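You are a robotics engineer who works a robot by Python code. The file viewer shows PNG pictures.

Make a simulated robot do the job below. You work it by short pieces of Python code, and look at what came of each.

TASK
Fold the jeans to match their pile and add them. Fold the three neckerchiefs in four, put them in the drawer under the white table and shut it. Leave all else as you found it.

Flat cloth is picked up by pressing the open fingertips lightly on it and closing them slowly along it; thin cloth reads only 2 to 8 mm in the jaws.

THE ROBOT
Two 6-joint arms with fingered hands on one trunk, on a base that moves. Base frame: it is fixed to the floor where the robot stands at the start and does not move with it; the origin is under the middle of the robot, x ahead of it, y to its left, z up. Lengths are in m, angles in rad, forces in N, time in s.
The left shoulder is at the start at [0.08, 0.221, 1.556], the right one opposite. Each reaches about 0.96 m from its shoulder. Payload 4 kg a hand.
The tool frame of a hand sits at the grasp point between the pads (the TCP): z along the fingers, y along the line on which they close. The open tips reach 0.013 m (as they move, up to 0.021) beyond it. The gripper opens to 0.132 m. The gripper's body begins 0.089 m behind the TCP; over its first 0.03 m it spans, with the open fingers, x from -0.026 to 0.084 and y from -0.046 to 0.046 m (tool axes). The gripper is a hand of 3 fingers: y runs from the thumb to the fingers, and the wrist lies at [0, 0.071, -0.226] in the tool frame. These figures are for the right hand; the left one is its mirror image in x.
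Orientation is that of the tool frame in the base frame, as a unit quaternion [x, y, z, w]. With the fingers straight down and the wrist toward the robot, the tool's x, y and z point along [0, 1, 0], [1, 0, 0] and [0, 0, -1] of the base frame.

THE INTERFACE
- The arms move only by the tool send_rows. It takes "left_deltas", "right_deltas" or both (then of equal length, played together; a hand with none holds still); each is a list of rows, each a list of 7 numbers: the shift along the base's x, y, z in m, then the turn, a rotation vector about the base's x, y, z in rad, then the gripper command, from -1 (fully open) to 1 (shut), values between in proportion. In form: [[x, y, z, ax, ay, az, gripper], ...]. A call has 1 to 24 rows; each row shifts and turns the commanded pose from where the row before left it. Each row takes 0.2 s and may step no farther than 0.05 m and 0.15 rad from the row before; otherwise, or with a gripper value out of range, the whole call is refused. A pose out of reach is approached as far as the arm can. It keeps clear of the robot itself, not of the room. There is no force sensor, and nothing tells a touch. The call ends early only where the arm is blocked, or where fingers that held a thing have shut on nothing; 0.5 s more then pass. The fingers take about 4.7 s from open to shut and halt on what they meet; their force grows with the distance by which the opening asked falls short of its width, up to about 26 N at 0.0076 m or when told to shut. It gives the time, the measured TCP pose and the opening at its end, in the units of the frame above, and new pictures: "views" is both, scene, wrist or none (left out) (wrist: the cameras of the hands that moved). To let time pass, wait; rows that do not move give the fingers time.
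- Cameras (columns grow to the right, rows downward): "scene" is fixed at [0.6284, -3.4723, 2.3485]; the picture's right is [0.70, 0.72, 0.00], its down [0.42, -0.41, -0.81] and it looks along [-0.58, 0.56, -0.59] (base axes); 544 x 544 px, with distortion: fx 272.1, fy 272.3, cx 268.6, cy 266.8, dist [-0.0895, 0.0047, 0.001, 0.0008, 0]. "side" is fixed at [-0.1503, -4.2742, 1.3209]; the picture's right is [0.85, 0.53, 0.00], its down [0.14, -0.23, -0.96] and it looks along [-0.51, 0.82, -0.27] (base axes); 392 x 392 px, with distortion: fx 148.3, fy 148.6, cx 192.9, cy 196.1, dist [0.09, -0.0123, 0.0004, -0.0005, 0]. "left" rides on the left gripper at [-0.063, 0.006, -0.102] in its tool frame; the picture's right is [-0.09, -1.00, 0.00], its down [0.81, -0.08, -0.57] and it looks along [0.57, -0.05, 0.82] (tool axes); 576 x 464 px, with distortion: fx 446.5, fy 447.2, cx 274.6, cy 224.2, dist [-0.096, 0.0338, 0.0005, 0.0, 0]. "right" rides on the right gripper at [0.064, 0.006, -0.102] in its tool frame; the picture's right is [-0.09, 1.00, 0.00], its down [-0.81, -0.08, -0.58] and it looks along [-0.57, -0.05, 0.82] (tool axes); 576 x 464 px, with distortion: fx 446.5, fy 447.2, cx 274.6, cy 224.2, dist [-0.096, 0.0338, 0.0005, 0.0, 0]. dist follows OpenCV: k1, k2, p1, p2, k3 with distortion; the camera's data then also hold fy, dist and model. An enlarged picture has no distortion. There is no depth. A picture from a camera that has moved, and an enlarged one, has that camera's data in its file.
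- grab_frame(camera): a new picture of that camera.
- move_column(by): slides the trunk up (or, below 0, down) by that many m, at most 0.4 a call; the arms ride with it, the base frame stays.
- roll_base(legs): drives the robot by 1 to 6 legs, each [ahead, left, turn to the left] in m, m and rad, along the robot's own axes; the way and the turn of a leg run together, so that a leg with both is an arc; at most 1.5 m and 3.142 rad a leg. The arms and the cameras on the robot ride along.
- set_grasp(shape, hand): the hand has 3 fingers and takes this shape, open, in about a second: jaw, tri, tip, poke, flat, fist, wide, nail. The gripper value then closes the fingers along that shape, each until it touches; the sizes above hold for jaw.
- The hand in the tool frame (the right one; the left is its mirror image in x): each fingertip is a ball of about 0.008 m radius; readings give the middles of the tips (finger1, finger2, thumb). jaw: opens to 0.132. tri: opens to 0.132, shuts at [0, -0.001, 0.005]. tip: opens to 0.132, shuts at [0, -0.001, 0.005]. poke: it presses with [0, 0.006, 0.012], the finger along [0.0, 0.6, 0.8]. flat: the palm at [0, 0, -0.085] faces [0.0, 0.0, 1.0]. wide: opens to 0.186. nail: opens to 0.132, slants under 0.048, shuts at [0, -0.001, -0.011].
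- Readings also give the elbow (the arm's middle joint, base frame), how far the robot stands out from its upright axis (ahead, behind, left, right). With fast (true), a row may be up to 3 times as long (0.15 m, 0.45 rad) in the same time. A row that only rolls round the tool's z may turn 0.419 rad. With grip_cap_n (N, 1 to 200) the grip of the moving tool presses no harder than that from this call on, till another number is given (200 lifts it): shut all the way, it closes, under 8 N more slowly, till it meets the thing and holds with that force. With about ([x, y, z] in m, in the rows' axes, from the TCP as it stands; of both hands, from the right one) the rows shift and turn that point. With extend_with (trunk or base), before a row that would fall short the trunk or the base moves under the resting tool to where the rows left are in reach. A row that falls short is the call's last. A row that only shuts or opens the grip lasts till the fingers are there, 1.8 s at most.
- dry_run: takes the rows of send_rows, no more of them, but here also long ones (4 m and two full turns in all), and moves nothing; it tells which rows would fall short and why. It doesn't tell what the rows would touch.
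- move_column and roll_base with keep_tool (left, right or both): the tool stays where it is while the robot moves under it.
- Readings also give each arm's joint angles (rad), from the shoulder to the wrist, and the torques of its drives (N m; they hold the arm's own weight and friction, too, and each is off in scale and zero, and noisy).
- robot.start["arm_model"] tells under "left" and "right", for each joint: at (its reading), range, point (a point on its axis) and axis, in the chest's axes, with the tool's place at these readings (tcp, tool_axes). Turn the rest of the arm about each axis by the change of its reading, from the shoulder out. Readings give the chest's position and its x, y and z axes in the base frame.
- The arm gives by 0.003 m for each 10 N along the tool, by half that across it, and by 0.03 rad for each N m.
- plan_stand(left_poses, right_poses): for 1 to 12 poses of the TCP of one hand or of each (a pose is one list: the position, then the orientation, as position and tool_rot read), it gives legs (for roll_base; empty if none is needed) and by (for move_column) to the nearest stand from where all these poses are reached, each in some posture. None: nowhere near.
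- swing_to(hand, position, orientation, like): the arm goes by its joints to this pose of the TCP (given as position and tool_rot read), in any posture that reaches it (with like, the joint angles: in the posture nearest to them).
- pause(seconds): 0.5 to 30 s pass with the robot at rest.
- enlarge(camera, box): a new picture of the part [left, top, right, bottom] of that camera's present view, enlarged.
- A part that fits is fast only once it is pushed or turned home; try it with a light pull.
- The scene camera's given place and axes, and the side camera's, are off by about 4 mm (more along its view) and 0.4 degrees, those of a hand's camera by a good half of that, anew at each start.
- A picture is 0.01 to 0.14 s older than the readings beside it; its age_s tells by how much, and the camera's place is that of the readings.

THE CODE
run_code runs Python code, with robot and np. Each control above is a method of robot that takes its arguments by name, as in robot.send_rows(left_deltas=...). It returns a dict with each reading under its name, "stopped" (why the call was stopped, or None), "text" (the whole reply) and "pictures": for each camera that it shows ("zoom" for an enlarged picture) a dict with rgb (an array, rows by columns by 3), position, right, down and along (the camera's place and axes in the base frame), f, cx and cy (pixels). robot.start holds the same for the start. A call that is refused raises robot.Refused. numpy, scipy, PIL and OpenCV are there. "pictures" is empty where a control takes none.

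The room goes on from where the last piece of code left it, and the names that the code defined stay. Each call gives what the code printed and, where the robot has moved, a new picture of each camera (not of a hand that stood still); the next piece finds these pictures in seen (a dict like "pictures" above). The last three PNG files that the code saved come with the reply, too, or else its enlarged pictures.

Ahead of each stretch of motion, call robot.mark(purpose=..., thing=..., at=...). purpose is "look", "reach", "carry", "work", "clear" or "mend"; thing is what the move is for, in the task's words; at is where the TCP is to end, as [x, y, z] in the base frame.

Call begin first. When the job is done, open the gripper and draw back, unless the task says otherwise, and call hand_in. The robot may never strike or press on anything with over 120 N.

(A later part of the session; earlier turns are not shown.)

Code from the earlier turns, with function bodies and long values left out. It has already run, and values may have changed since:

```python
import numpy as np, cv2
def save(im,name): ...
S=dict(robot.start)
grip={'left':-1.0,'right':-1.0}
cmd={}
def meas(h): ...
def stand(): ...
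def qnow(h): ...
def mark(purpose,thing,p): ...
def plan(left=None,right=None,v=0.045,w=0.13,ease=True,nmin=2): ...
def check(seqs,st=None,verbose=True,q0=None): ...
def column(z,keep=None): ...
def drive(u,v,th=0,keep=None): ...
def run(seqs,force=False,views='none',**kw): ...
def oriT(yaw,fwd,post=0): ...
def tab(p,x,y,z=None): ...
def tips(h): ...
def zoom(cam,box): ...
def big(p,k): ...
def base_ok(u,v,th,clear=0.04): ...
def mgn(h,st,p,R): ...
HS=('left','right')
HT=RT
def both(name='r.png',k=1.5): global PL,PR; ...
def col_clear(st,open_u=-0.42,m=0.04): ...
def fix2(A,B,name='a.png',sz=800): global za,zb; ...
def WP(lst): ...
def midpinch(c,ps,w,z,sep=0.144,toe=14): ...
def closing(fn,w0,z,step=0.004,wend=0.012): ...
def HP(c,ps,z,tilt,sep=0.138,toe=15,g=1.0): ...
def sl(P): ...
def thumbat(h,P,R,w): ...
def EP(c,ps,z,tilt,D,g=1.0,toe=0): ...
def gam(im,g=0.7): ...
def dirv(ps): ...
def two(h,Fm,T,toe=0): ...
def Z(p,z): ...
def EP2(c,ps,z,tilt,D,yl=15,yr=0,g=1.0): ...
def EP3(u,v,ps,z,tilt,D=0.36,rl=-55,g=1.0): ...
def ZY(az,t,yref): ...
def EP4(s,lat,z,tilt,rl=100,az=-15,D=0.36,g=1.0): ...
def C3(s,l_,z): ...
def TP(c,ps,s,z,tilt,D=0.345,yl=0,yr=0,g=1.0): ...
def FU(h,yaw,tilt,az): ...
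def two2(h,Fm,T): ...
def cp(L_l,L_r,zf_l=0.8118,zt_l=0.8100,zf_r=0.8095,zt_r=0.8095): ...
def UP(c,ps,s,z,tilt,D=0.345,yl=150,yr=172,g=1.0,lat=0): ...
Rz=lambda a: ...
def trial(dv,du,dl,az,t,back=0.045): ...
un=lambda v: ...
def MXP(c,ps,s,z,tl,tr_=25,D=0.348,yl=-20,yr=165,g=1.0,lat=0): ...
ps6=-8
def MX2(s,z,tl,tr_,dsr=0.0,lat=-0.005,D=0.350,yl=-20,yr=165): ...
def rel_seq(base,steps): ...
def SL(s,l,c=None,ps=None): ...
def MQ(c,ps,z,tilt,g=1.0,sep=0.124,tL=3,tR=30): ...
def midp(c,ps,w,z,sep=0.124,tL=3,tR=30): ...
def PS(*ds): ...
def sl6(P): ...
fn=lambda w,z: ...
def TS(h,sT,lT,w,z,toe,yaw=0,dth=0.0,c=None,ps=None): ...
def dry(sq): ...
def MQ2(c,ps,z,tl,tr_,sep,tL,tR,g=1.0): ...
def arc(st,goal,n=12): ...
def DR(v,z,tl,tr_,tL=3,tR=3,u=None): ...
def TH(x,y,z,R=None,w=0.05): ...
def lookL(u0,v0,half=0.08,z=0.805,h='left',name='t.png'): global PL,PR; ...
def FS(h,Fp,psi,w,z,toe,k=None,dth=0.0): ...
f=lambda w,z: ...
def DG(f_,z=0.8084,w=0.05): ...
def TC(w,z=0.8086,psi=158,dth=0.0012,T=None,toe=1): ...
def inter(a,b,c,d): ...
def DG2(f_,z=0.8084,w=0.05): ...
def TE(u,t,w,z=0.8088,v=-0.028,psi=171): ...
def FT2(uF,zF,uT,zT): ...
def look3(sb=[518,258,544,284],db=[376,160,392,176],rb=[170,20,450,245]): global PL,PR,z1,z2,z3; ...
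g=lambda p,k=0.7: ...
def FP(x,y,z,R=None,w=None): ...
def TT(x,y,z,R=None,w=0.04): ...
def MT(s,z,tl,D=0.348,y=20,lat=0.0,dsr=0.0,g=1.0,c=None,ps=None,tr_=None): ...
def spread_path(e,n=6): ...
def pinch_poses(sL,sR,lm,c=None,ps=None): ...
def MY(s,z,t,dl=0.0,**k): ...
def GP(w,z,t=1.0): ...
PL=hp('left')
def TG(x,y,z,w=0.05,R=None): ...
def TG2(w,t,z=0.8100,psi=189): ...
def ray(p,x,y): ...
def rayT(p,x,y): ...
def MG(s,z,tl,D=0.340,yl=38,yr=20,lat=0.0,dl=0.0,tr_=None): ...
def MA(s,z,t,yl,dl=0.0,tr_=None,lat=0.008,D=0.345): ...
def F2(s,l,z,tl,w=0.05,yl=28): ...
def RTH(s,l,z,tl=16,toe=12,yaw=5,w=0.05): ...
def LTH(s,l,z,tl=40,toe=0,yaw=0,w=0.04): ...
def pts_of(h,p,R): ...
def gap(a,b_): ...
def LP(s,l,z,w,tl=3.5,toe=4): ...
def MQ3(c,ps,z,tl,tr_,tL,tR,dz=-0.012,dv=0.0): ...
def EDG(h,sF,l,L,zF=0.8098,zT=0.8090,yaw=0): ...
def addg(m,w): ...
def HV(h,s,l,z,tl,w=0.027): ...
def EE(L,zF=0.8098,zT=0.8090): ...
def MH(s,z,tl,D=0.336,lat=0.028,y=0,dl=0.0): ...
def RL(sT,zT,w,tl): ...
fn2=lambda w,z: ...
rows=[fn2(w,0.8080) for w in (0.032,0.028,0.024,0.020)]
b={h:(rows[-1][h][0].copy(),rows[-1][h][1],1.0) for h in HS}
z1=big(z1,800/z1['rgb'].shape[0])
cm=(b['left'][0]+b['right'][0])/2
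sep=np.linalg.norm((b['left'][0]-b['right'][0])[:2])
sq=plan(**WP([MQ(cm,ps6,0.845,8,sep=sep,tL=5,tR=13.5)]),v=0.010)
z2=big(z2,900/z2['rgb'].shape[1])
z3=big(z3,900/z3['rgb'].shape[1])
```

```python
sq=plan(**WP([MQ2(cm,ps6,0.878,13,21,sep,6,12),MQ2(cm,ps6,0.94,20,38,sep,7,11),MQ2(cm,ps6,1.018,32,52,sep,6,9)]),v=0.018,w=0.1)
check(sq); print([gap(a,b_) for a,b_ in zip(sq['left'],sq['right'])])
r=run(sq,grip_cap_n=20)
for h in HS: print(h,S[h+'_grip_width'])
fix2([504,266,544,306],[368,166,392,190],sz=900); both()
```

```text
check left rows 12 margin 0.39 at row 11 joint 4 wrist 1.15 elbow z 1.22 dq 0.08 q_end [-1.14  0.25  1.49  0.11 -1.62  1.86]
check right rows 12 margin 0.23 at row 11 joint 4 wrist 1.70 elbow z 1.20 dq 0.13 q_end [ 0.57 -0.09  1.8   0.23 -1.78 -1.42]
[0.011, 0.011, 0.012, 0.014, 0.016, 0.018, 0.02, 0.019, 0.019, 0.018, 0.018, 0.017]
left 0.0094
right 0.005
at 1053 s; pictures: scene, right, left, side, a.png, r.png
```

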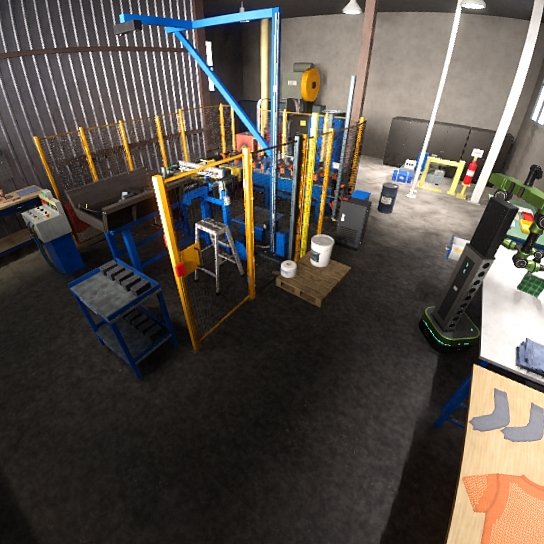

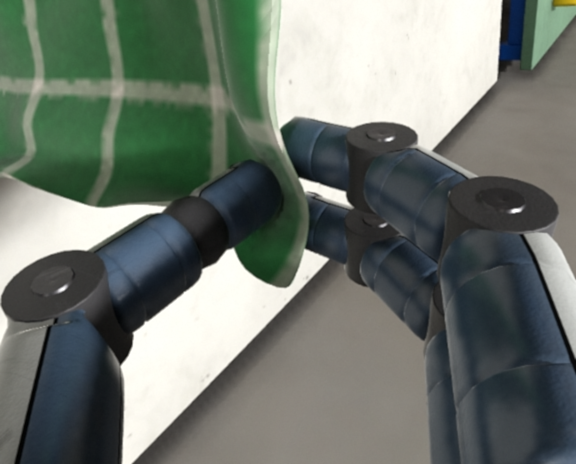

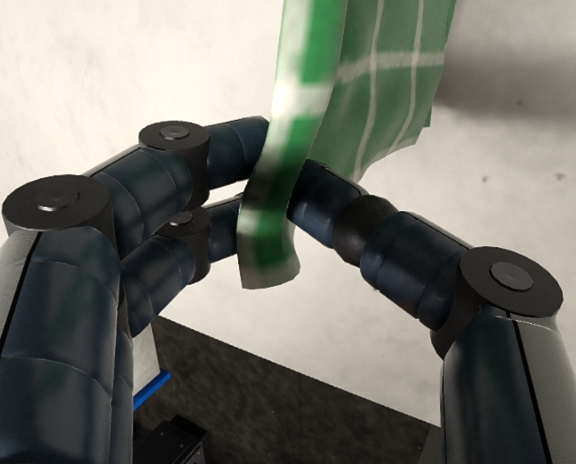

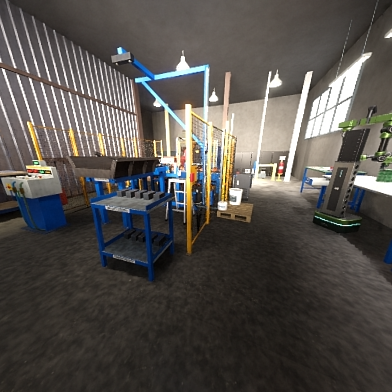

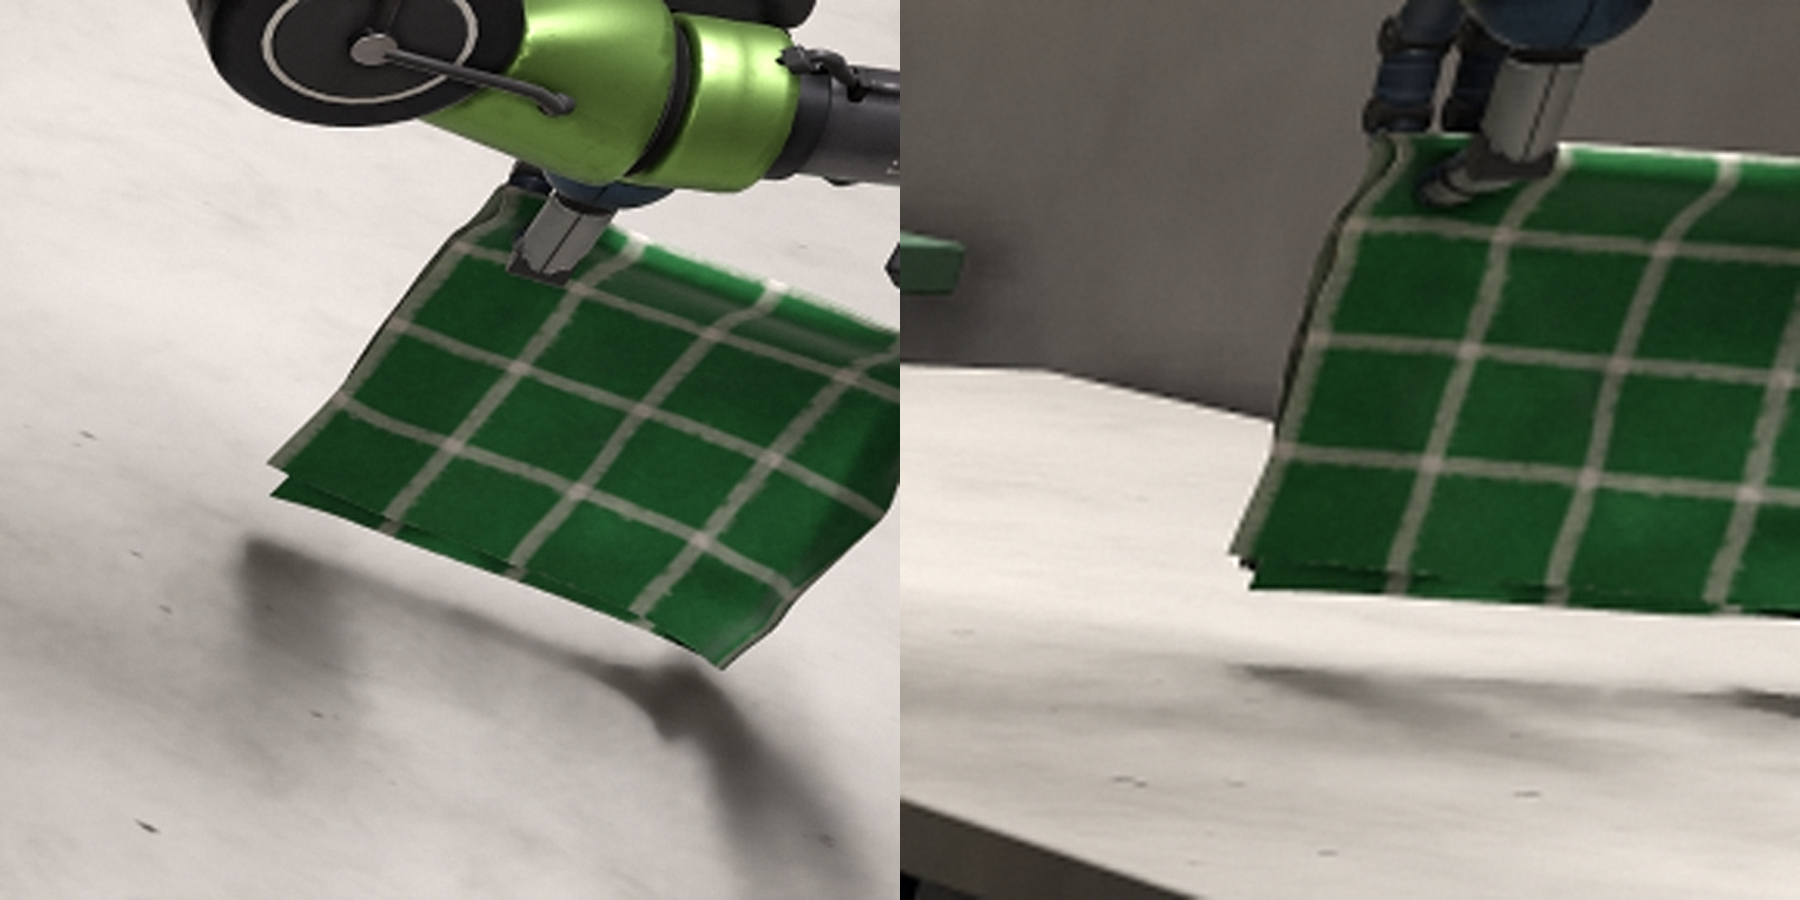

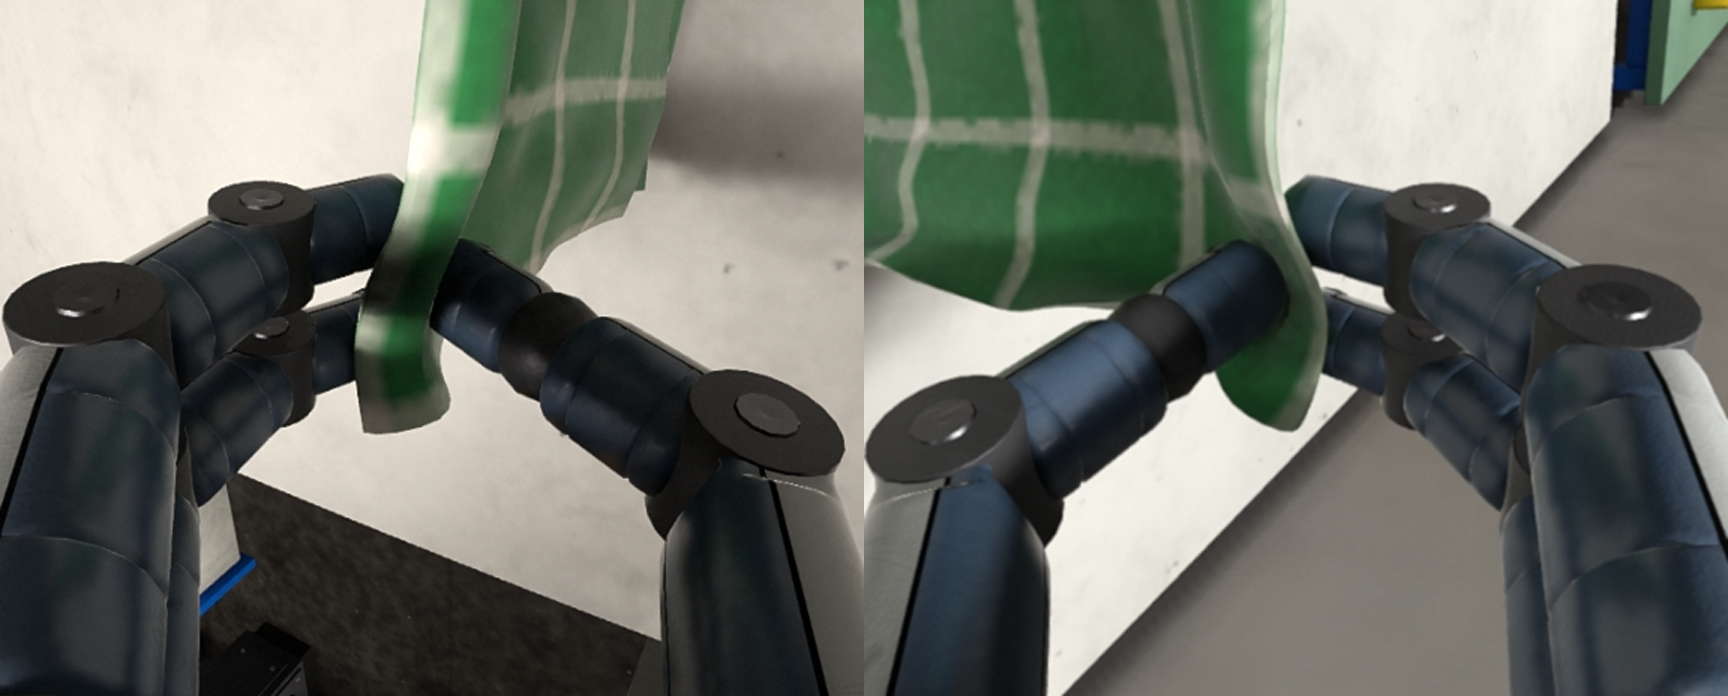

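```python
stD=(-0.22,-0.79,np.radians(80)); st=stand()
ok=[(base_ok(*s,clear=0.03),col_clear(s,-0.36)) for s in arc(st,stD)]; print(ok)
assert all(a and b_ for a,b_ in ok)
mark('carry','green neckerchief',[-0.207,-0.330,0.703])
r=drive(*stD); print(stand(),r.get('stopped'))
c0=(cmd['left'][0]+cmd['right'][0])/2; d0=cmd['right'][0]-cmd['left'][0]; a0=np.degrees(np.arctan2(d0[1],d0[0])); print(c0,a0)
cD=np.array([-0.133,-0.14,0])
path=[MQ2(c0*(1-f)+cD*f,a0*(1-f),1.018,32+2*f,52-1*f,sep,6,9-2*f) for f in (0.25,0.5,0.75,1.0)]
sq=plan(**WP(path),v=0.035,w=0.1); check(sq); print(dry(sq)); print([gap(a,b_) for a,b_ in zip(sq['left'],sq['right'])])
r=run(sq,grip_cap_n=20)
for h in HS: print(h,S[h+'_grip_width'])
both()
z1=zoom('scene',[440,205,510,275]); z2=zoom('side',[320,155,365,200]); z1=big(z1,800/z1['rgb'].shape[0]); z2=big(z2,800/z2['rgb'].shape[0])
save(np.hstack([z1['rgb'][:800],z2['rgb'][:800]]),'z.png')
```

```text
[(True, True), (True, True), (True, True), (True, True), (True, True), (True, True), (True, True), (True, True), (True, True), (True, True), (True, True), (True, True)]
(np.float64(-0.2233273285547483), np.float64(-0.7935753173584721), np.float64(1.394763537245054), 1.5781) None
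[ 0.07368326 -0.44628381  1.0181    ] 34.706407602856146
check left rows 13 margin 0.23 at row 9 joint 4 wrist 1.64 elbow z 1.21 dq 0.13 q_end [-0.22  0.35  1.35  0.12 -1.76  0.35]
check right rows 13 margin 0.25 at row 0 joint 4 wrist 1.44 elbow z 1.20 dq 0.12 q_end [-0.26  0.28  1.35  0.08 -1.44 -0.01]
[]
[0.016, 0.016, 0.016, 0.015, 0.015, 0.014, 0.014, 0.013, 0.013, 0.012, 0.011, 0.011, 0.011]
left 0.0091
right 0.0038
at 1064 s; pictures: scene, right, left, side, r.png, z.png
```

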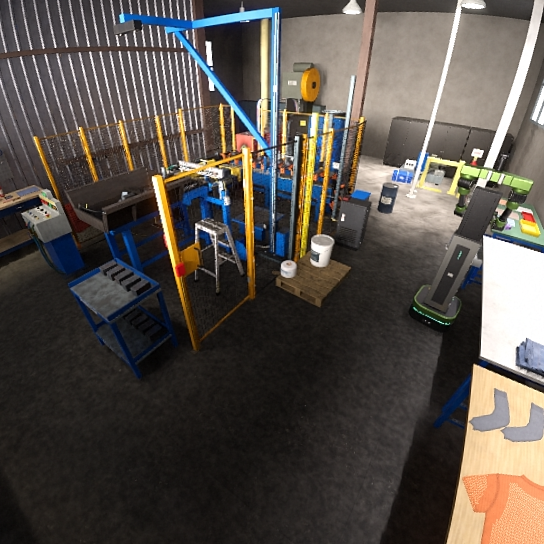

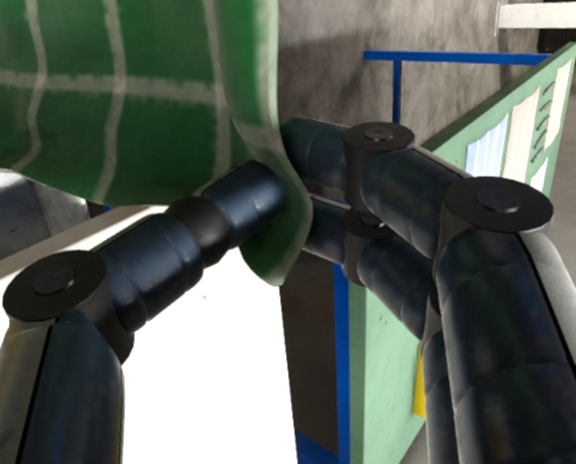

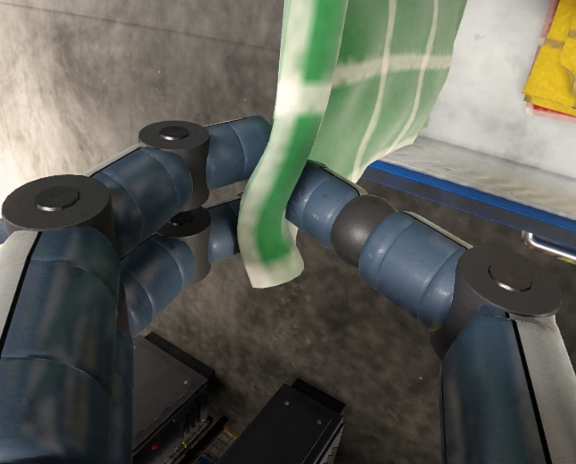

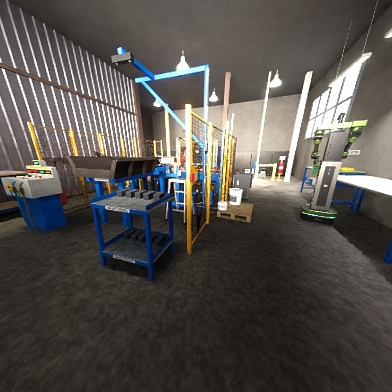

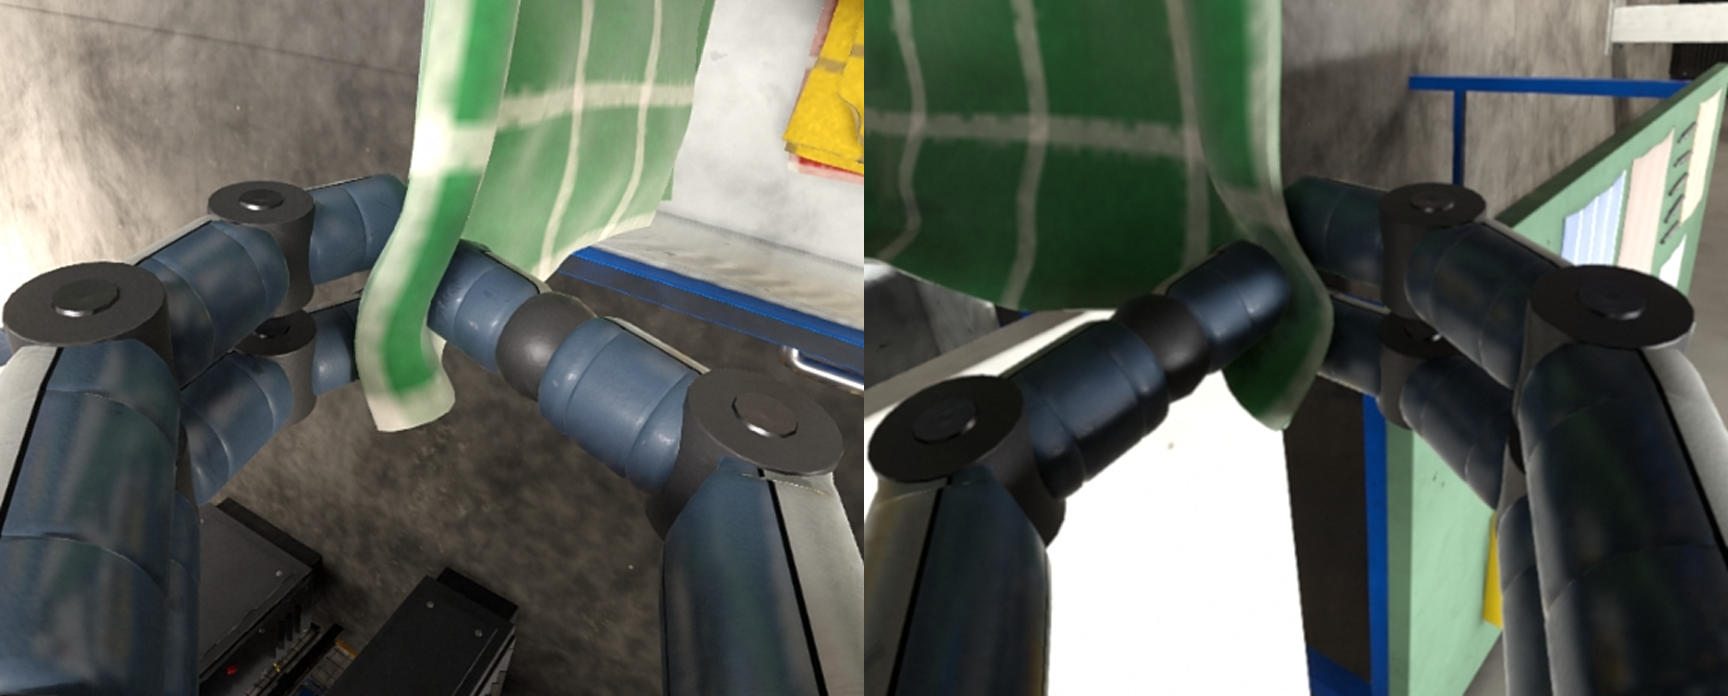

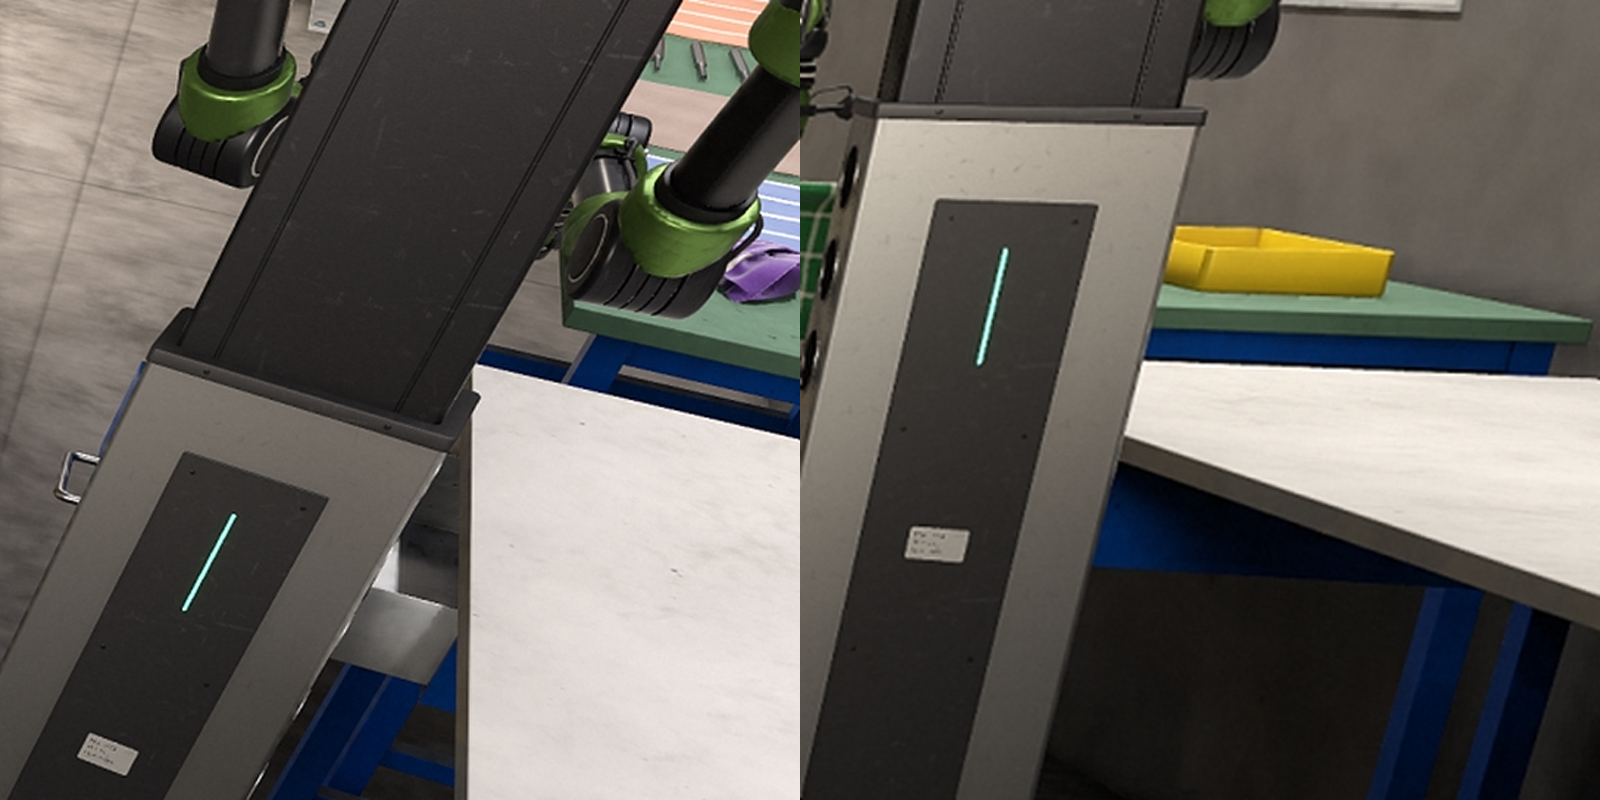

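```python
PLb=big(PL,1.5)
for z in (0.835,0.845): print(z,'green corner',tab(PLb,672,198,z).round(3),tab(PLb,652,222,z).round(3))
print('yellow corner',tab(PLb,783,138,0.668).round(3),'red',tab(PLb,788,165,0.66).round(3),'yellow edge',tab(PLb,838,3,0.67).round(3))
print([cmd[h][0].round(3) for h in HS])
cu=-0.131
st=stand(); s2=st[:3]+(1.45,)
def DG(v,z,tl,tr_,tL=4,tR=7): return MQ2((cu,v),0,z,tl,tr_,sep,tL,tR)
path=[DG(-0.152,0.872,28,48,5,7),DG(-0.164,0.852,25,46),DG(-0.196,0.828,22,43),DG(-0.243,0.790,17,38),DG(-0.292,0.742,12,33),DG(-0.330,0.703,6,27)]
print([[round(float(mgn(h,s2,*m[h][:2])[0]),2) for h in HS] for m in path]); print([gap(m['left'],m['right']) for m in path])
for m in path[-2:]:
    for h in HS:
        P=pts_of(h,*m[h][:2]); print(h,P.round(3).tolist())
```

```text
0.835 green corner [-0.223 -0.147  0.835] [-0.235 -0.142  0.835]
0.845 green corner [-0.221 -0.149  0.845] [-0.232 -0.143  0.845]
yellow corner [-0.215 -0.17   0.668] red [-0.231 -0.177  0.66 ] yellow edge [-0.142 -0.175  0.67 ]
[array([-0.207, -0.14 ,  1.018]), array([-0.059, -0.14 ,  1.018])]
[[0.2, 0.54], [0.2, 0.55], [0.2, 0.53], [0.21, 0.52], [0.27, 0.54], [0.32, 0.54]]
[0.013, 0.013, 0.013, 0.013, 0.013, 0.013]
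left [[-0.148, -0.308, 0.847], [-0.213, -0.315, 0.849], [-0.217, -0.293, 0.915], [-0.221, -0.269, 0.977], [-0.209, -0.361, 0.778], [-0.209, -0.244, 0.803]]
right [[-0.108, -0.346, 0.837], [-0.043, -0.351, 0.834], [-0.036, -0.355, 0.903], [-0.029, -0.355, 0.969], [-0.051, -0.369, 0.751], [-0.051, -0.269, 0.816]]
left [[-0.148, -0.335, 0.809], [-0.213, -0.341, 0.812], [-0.217, -0.313, 0.875], [-0.221, -0.283, 0.935], [-0.209, -0.395, 0.746], [-0.209, -0.276, 0.759]]
right [[-0.108, -0.374, 0.803], [-0.043, -0.38, 0.8], [-0.036, -0.375, 0.869], [-0.029, -0.369, 0.935], [-0.051, -0.406, 0.72], [-0.051, -0.299, 0.774]]
at 1064 s; pictures: none, as the robot has not moved
```

```python
r=column(1.45); print(stand(),[meas(h)[0].round(3) for h in HS])
path=[DG(-0.155,0.872,28,48,5,7),DG(-0.168,0.852,25,46),DG(-0.200,0.828,22,43),DG(-0.246,0.790,17,38)]
sq=plan(**WP(path),v=[0.016,0.016,0.022,0.026],w=0.1); check(sq); print(dry(sq))
r=run(sq,grip_cap_n=20)
both()
for h in HS: print(h,(meas(h)[0]-cmd[h][0]).round(4),S[h+'_grip_width'])
```

```text
(np.float64(-0.22322934653659895), np.float64(-0.7935953054579161), np.float64(1.3937635372450539), 1.4496) [array([-0.206, -0.14 ,  0.89 ]), array([-0.059, -0.14 ,  0.89 ])]
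check left rows 9 margin 0.19 at row 5 joint 4 wrist 1.78 elbow z 1.10 dq 0.05 q_end [-0.27  0.28  1.18  0.23 -1.8   0.43]
check right rows 9 margin 0.51 at row 8 joint 4 wrist 1.45 elbow z 1.08 dq 0.03 q_end [-0.27  0.14  1.32  0.1  -1.49  0.  ]
[]
left [-0.0004  0.0007 -0.0001] 0.0091
right [-0.0003  0.0005  0.0006] 0.0038
at 1069 s; pictures: scene, right, left, side, r.png
```

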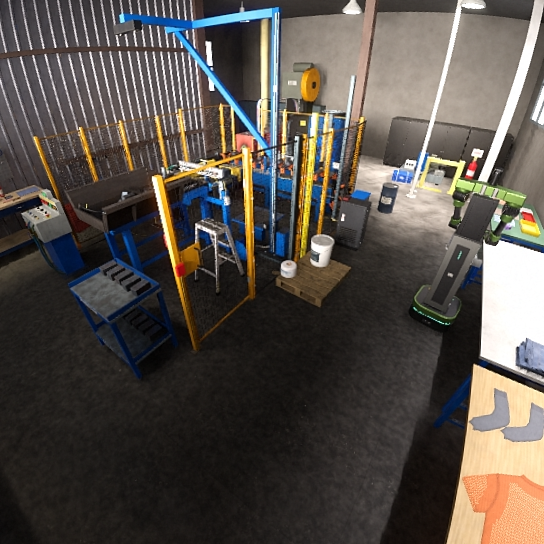

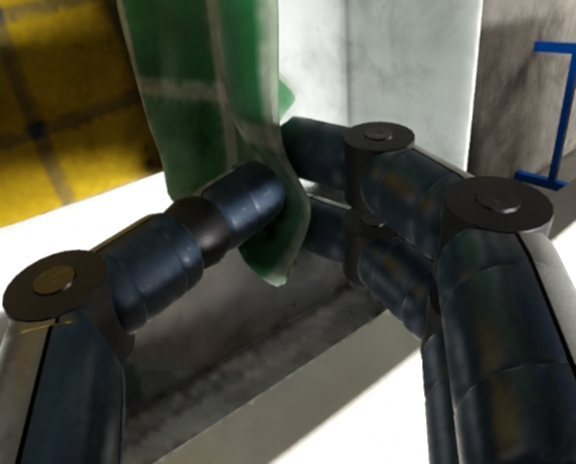

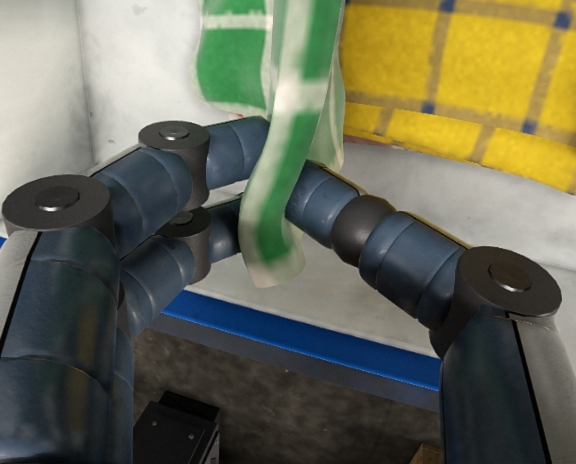

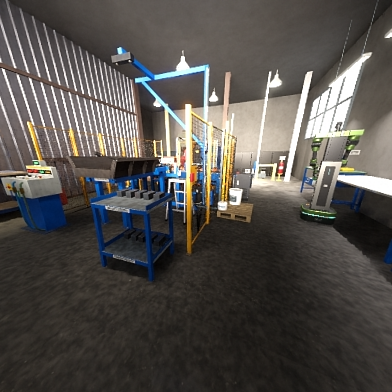

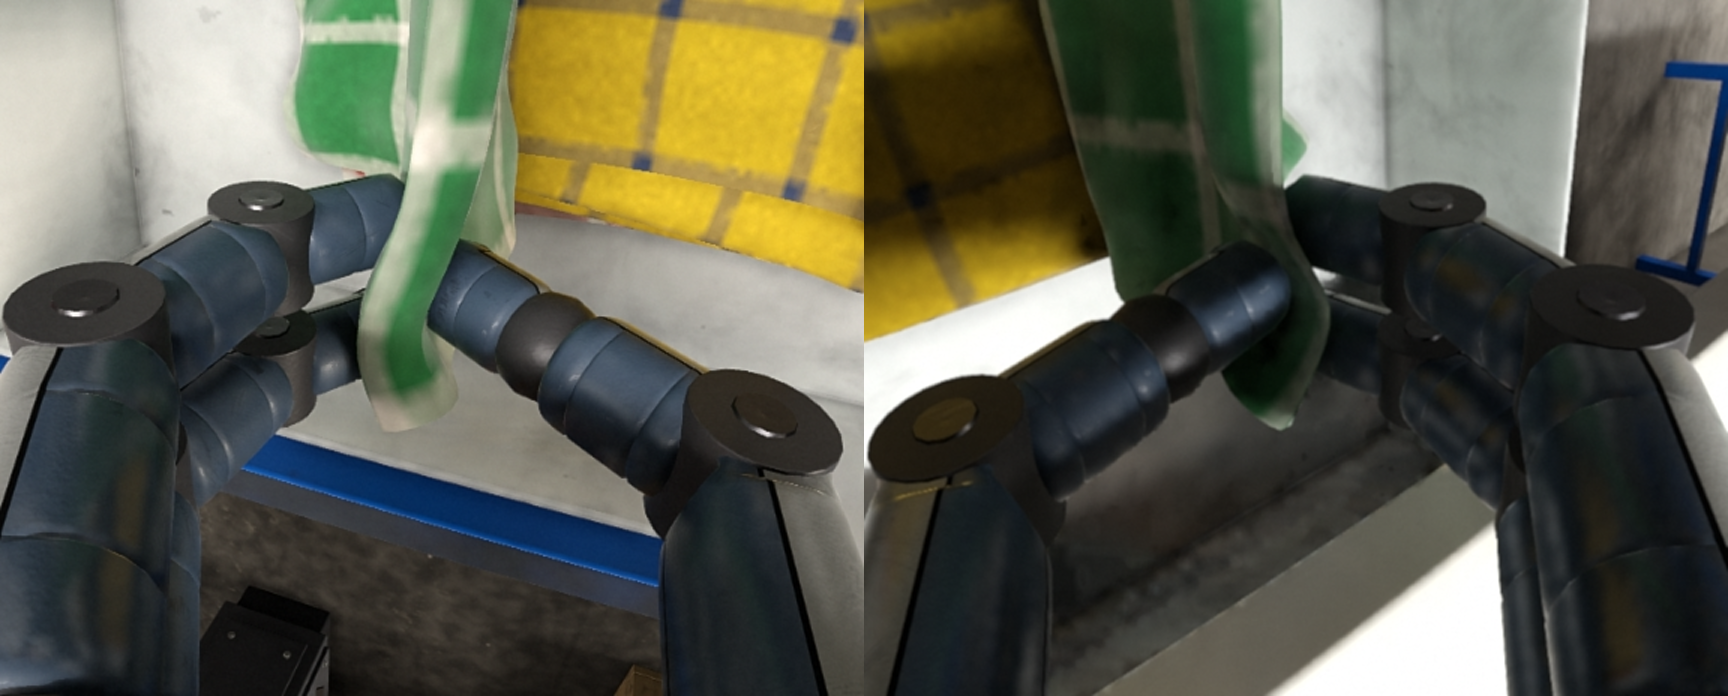

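```python
PLb=big(PL,1.5); print(tab(PLb,300,145,0.675).round(3),tab(PLb,303,30,0.675).round(3))
e=DG(-0.332,0.703,6,27)
sq=plan(**WP([DG(-0.294,0.742,12,33),e]),v=[0.025,0.018],w=0.1); check(sq); print(dry(sq))
r=run(sq,grip_cap_n=20)
for h in HS: print(h,(meas(h)[0]-cmd[h][0]).round(4),S[h+'_grip_width'],[t[2].round(3) for t in tips(h)])
both()
```

```text
[-0.217 -0.169  0.675] [-0.178 -0.17   0.675]
check left rows 7 margin 0.22 at row 0 joint 4 wrist 1.69 elbow z 1.10 dq 0.06 q_end [-0.31  0.28  0.9   0.32 -1.69  0.41]
check right rows 7 margin 0.52 at row 0 joint 4 wrist 1.46 elbow z 1.08 dq 0.03 q_end [-0.28  0.09  1.15  0.12 -1.47  0.01]
[]
left [-0.0002  0.0003  0.    ] 0.0091 [np.float64(0.7), np.float64(0.7), np.float64(0.701)]
right [-0.0003 -0.0003  0.0004] 0.0038 [np.float64(0.704), np.float64(0.703), np.float64(0.699)]
at 1071 s; pictures: scene, right, left, side, r.png
```

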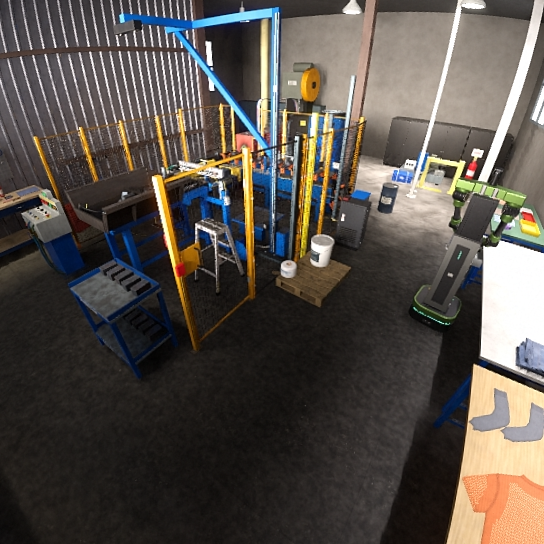

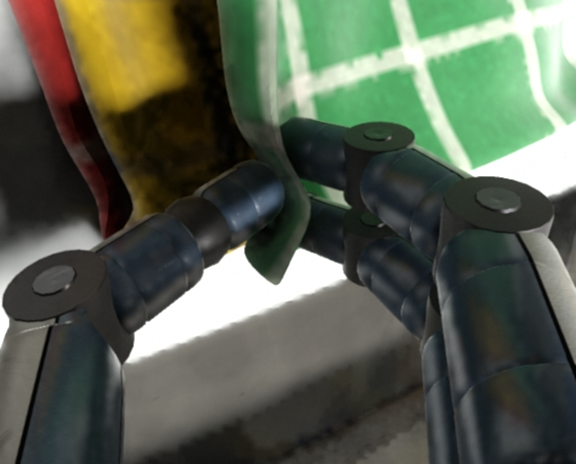

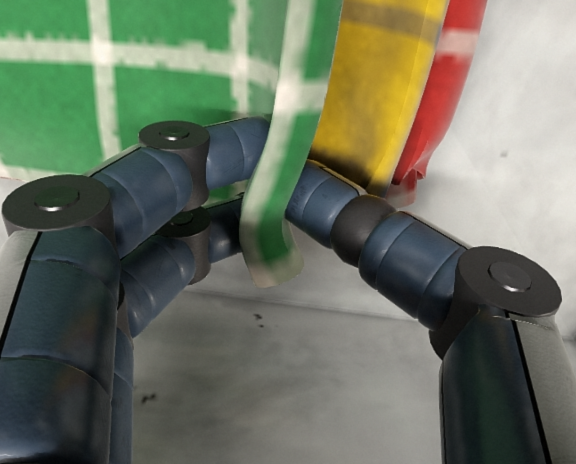

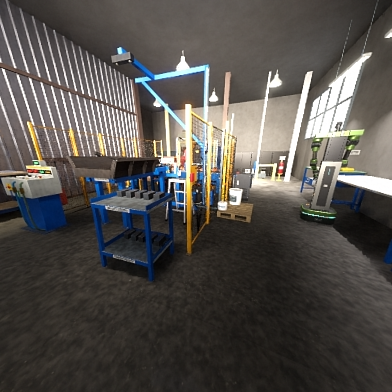

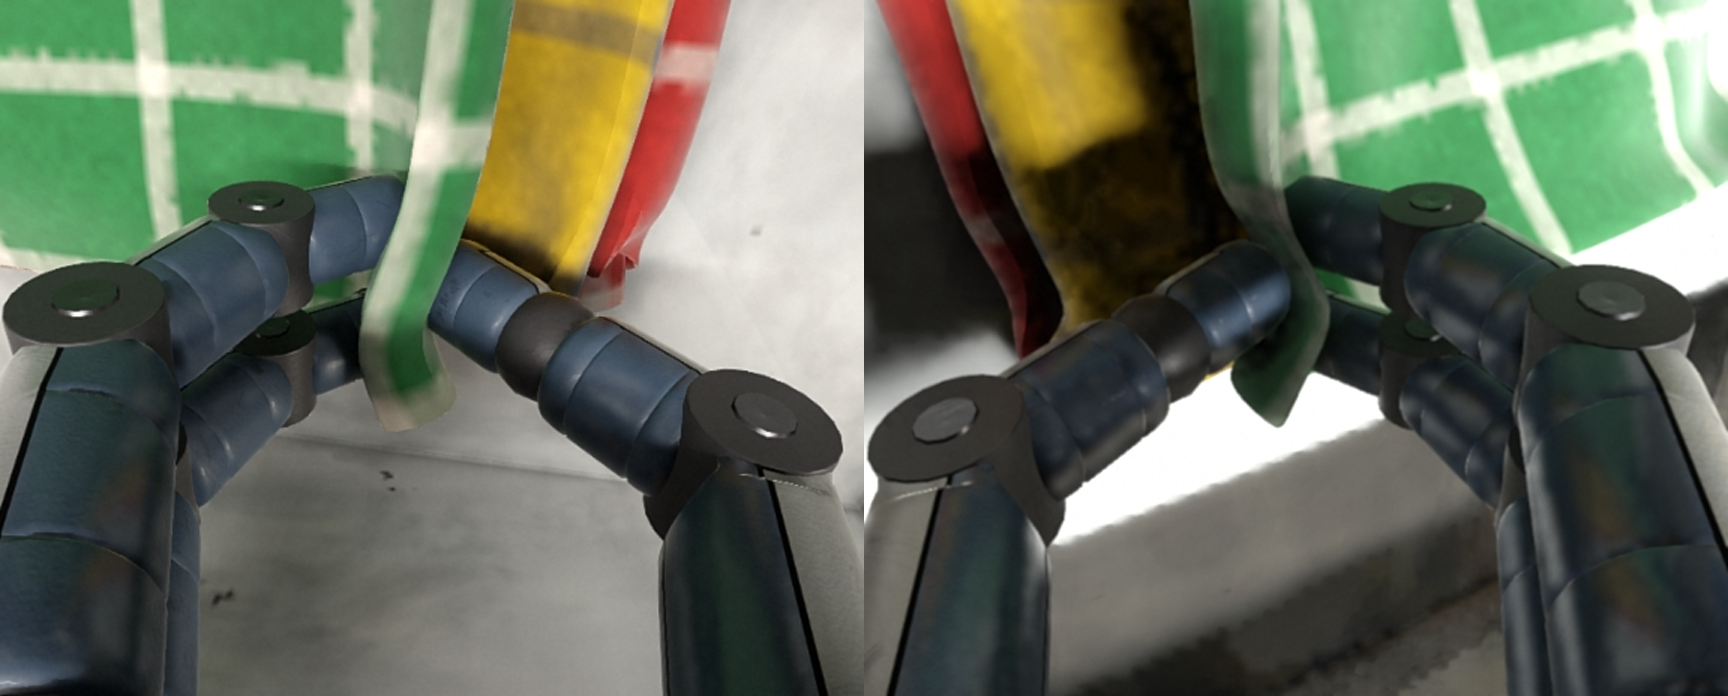

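```python
psR=90
sq=rel_seq(e,[(0.018,0.007,{'left':0.002,'right':0.004}),(0.026,0.015,{'left':0.004,'right':0.008}),(0.031,0.024,{'left':0.006,'right':0.010}),(0.031,0.032,{'left':0.009,'right':0.013}),(0.031,0.038,{'left':0.016,'right':0.020}),(0.031,0.039,0.030)])
check(sq); print(dry(sq))
for h in HS: print(h,pts_of(h,*sq[h][4][:2])[4].round(3))
mark('clear','green neckerchief',sq['left'][-1][0]+[0,0,0.15])
r=run(sq)
for h in HS: print(h,(meas(h)[0]-cmd[h][0]).round(4),S[h+'_grip_width'],[t.round(3) for t in tips(h)])
both()
```

```text
check left rows 6 margin 0.19 at row 5 joint 4 wrist 1.70 elbow z 1.08 dq 0.07 q_end [-0.35  0.12  1.21  0.35 -1.82  0.5 ]
check right rows 6 margin 0.43 at row 5 joint 4 wrist 1.48 elbow z 1.07 dq 0.05 q_end [-0.29 -0.05  1.41  0.12 -1.58  0.03]
[]
left [-0.209 -0.435  0.762]
right [-0.051 -0.446  0.74 ]
left [-0.0008 -0.0005  0.0002] 0.0298 [array([-0.193, -0.347,  0.732]), array([-0.218, -0.348,  0.729]), array([-0.206, -0.396,  0.727])]
right [ 0.0001 -0.0003 -0.0002] 0.0304 [array([-0.069, -0.349,  0.74 ]), array([-0.045, -0.347,  0.738]), array([-0.057, -0.39 ,  0.718])]
at 1073 s; pictures: scene, right, left, side, r.png
```

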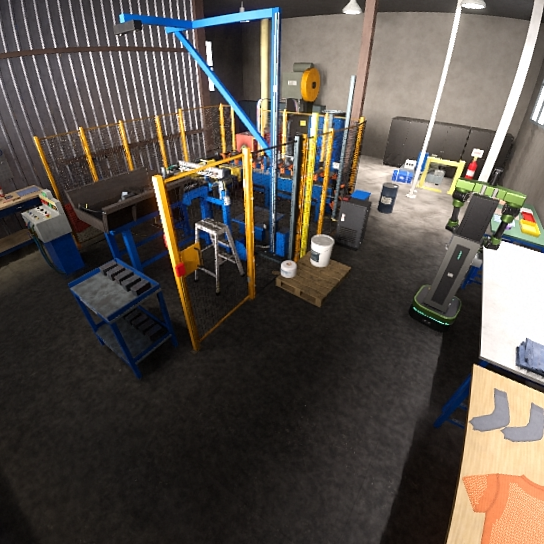

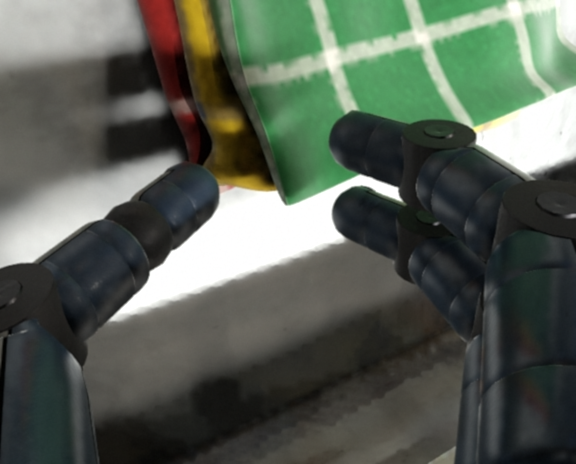

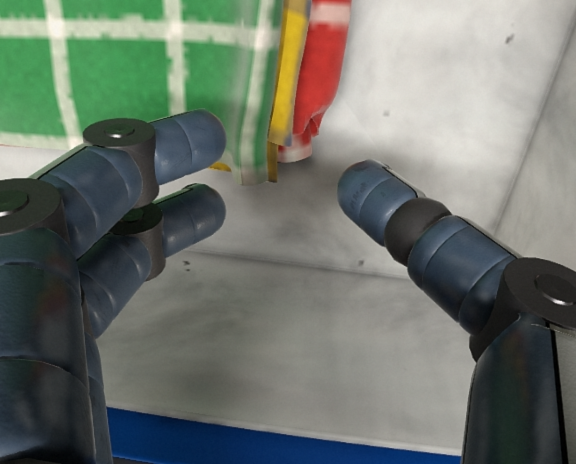

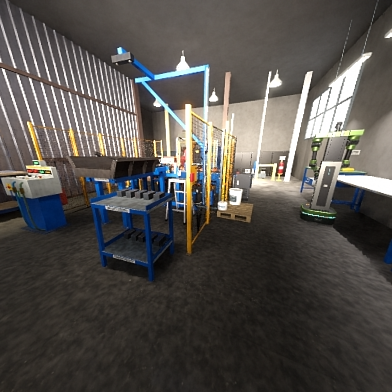

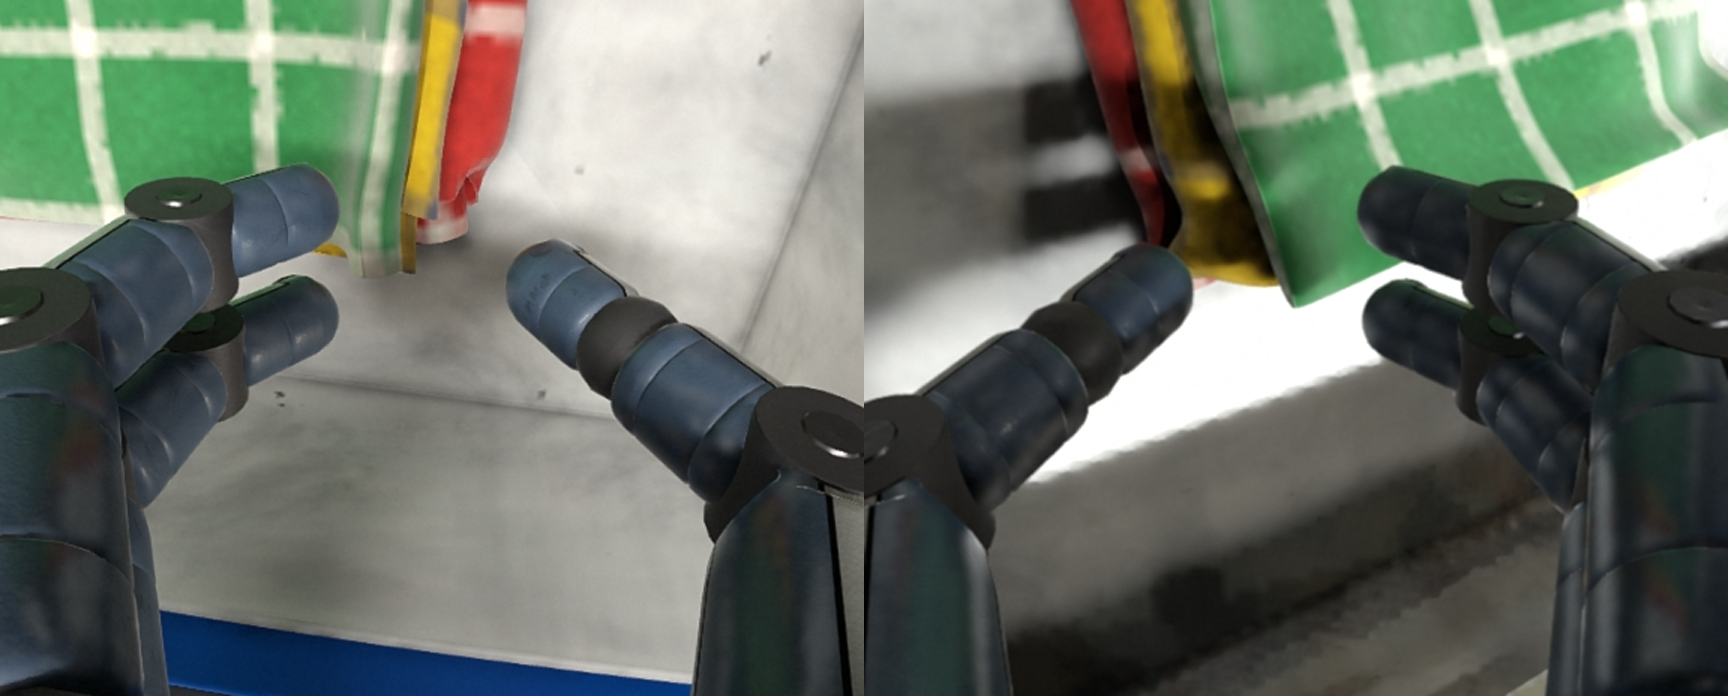

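```python
print(stand())
print(meas('left'), meas('right'))
```

```text
(np.float64(-0.22322934653659895), np.float64(-0.7935953054579161), np.float64(1.3937635372450539), 1.4498)
(array([-0.20591885, -0.37153831,  0.7332    ]), array([[-0.99757123,  0.0047242 ,  0.0694933 ],
       [ 0.0121702 ,  0.99417184,  0.10711789],
       [-0.06858224,  0.10770347, -0.99181472]])) (array([-0.05677069, -0.37134632,  0.7328    ]), array([[-9.93424131e-01, -2.49636077e-04, -1.14492065e-01],
       [-5.25656738e-02,  8.89366835e-01,  4.54162396e-01],
       [ 1.01712071e-01,  4.57194237e-01, -8.83531598e-01]]))
at 1073 s; pictures: none, as the robot has not moved
```

```python
st0=stand(); HB=np.array([-0.008,-0.279,0.6925])
for zc in (1.40,1.45,1.50,1.55):
    st=(st0[0],st0[1],st0[2],zc)
    for tl in (45,55,65):
        row=[]
        for post in (0,15,30):
            R=oriT(0,tl,post)
            row.append([round(float(mgn('left',st,HB-[d,0,0],R)[0]),2) for d in (0.40,0.34,0.17,0)])
        print(zc,tl,row)
print(qnow('left').round(2),qnow('right').round(2))
```

```text
1.4 45 [[0.64, 0.61, 0.68, 0.25], [0.55, 0.53, 0.6, 0.41], [0.47, 0.45, 0.54, 0.5]]
1.4 55 [[0.65, 0.65, 0.67, 0.23], [0.58, 0.54, 0.57, 0.44], [0.47, 0.44, 0.49, 0.54]]
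1.4 65 [[0.41, 0.51, 0.53, 0.01], [0.63, 0.58, 0.57, 0.38], [0.5, 0.45, 0.47, 0.51]]
1.45 45 [[0.52, 0.56, 0.45, -9.0], [0.63, 0.6, 0.58, -9.0], [0.54, 0.52, 0.61, -9.0]]
1.45 55 [[0.27, 0.37, 0.32, -9.0], [0.5, 0.57, 0.52, -9.0], [0.56, 0.52, 0.57, 0.03]]
1.45 65 [[-9.0, -9.0, -0.14, -9.0], [0.21, 0.35, 0.36, -9.0], [0.48, 0.55, 0.54, -9.0]]
1.5 45 [[-9.0, 0.04, -9.0, -9.0], [0.25, 0.31, 0.08, -9.0], [0.42, 0.46, 0.27, -9.0]]
1.5 55 [[-9.0, -9.0, -9.0, -9.0], [-9.0, -0.0, -9.0, -9.0], [0.24, 0.33, 0.2, -9.0]]
1.5 65 [[-9.0, -9.0, -9.0, -9.0], [-9.0, -9.0, -9.0, -9.0], [-9.0, -0.14, -9.0, -9.0]]
1.55 45 [[-9.0, -9.0, -9.0, -9.0], [-9.0, -9.0, -9.0, -9.0], [-9.0, -9.0, -9.0, -9.0]]
1.55 55 [[-9.0, -9.0, -9.0, -9.0], [-9.0, -9.0, -9.0, -9.0], [-9.0, -9.0, -9.0, -9.0]]
1.55 65 [[-9.0, -9.0, -9.0, -9.0], [-9.0, -9.0, -9.0, -9.0], [-9.0, -9.0, -9.0, -9.0]]
[-0.36  0.11  1.23  0.34 -1.82  0.5 ] [-0.29 -0.06  1.43  0.11 -1.58  0.04]
at 1073 s; pictures: none, as the robot has not moved
```

```python
wl=[(np.array([-0.208,-0.371,0.79]),HT('left',90,20,4),grip['left']),(np.array([-0.235,-0.365,0.86]),HT('left',84,34,2),grip['left'])]
wr=[(np.array([-0.057,-0.372,0.81]),HT('right',90,38,7),grip['right']),(np.array([-0.045,-0.41,0.94]),HT('right',90,50,4),grip['right'])]
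print(np.round(HT('left',90,6,4)-cmd['left'][1],3).max(),np.round(HT('right',90,27,7)-cmd['right'][1],3).max())
sq=plan(left=wl,right=wr,v=0.035); check(sq); print(dry(sq)); print([gap(a,b_) for a,b_ in zip(sq['left'],sq['right'])])
```

```text
0.0 0.0
check left rows 8 margin 0.18 at row 0 joint 4 wrist 1.79 elbow z 1.07 dq 0.16 q_end [-0.45 -0.22  1.93  0.08 -1.79  0.52]
check right rows 8 margin 0.07 at row 7 joint 1 wrist 1.58 elbow z 1.07 dq 0.14 q_end [-0.35 -0.43  2.24  0.02 -1.63  0.13]
[]
[0.012, 0.01, 0.011, 0.015, 0.026, 0.043, 0.063, 0.075]
at 1073 s; pictures: scene, side
```

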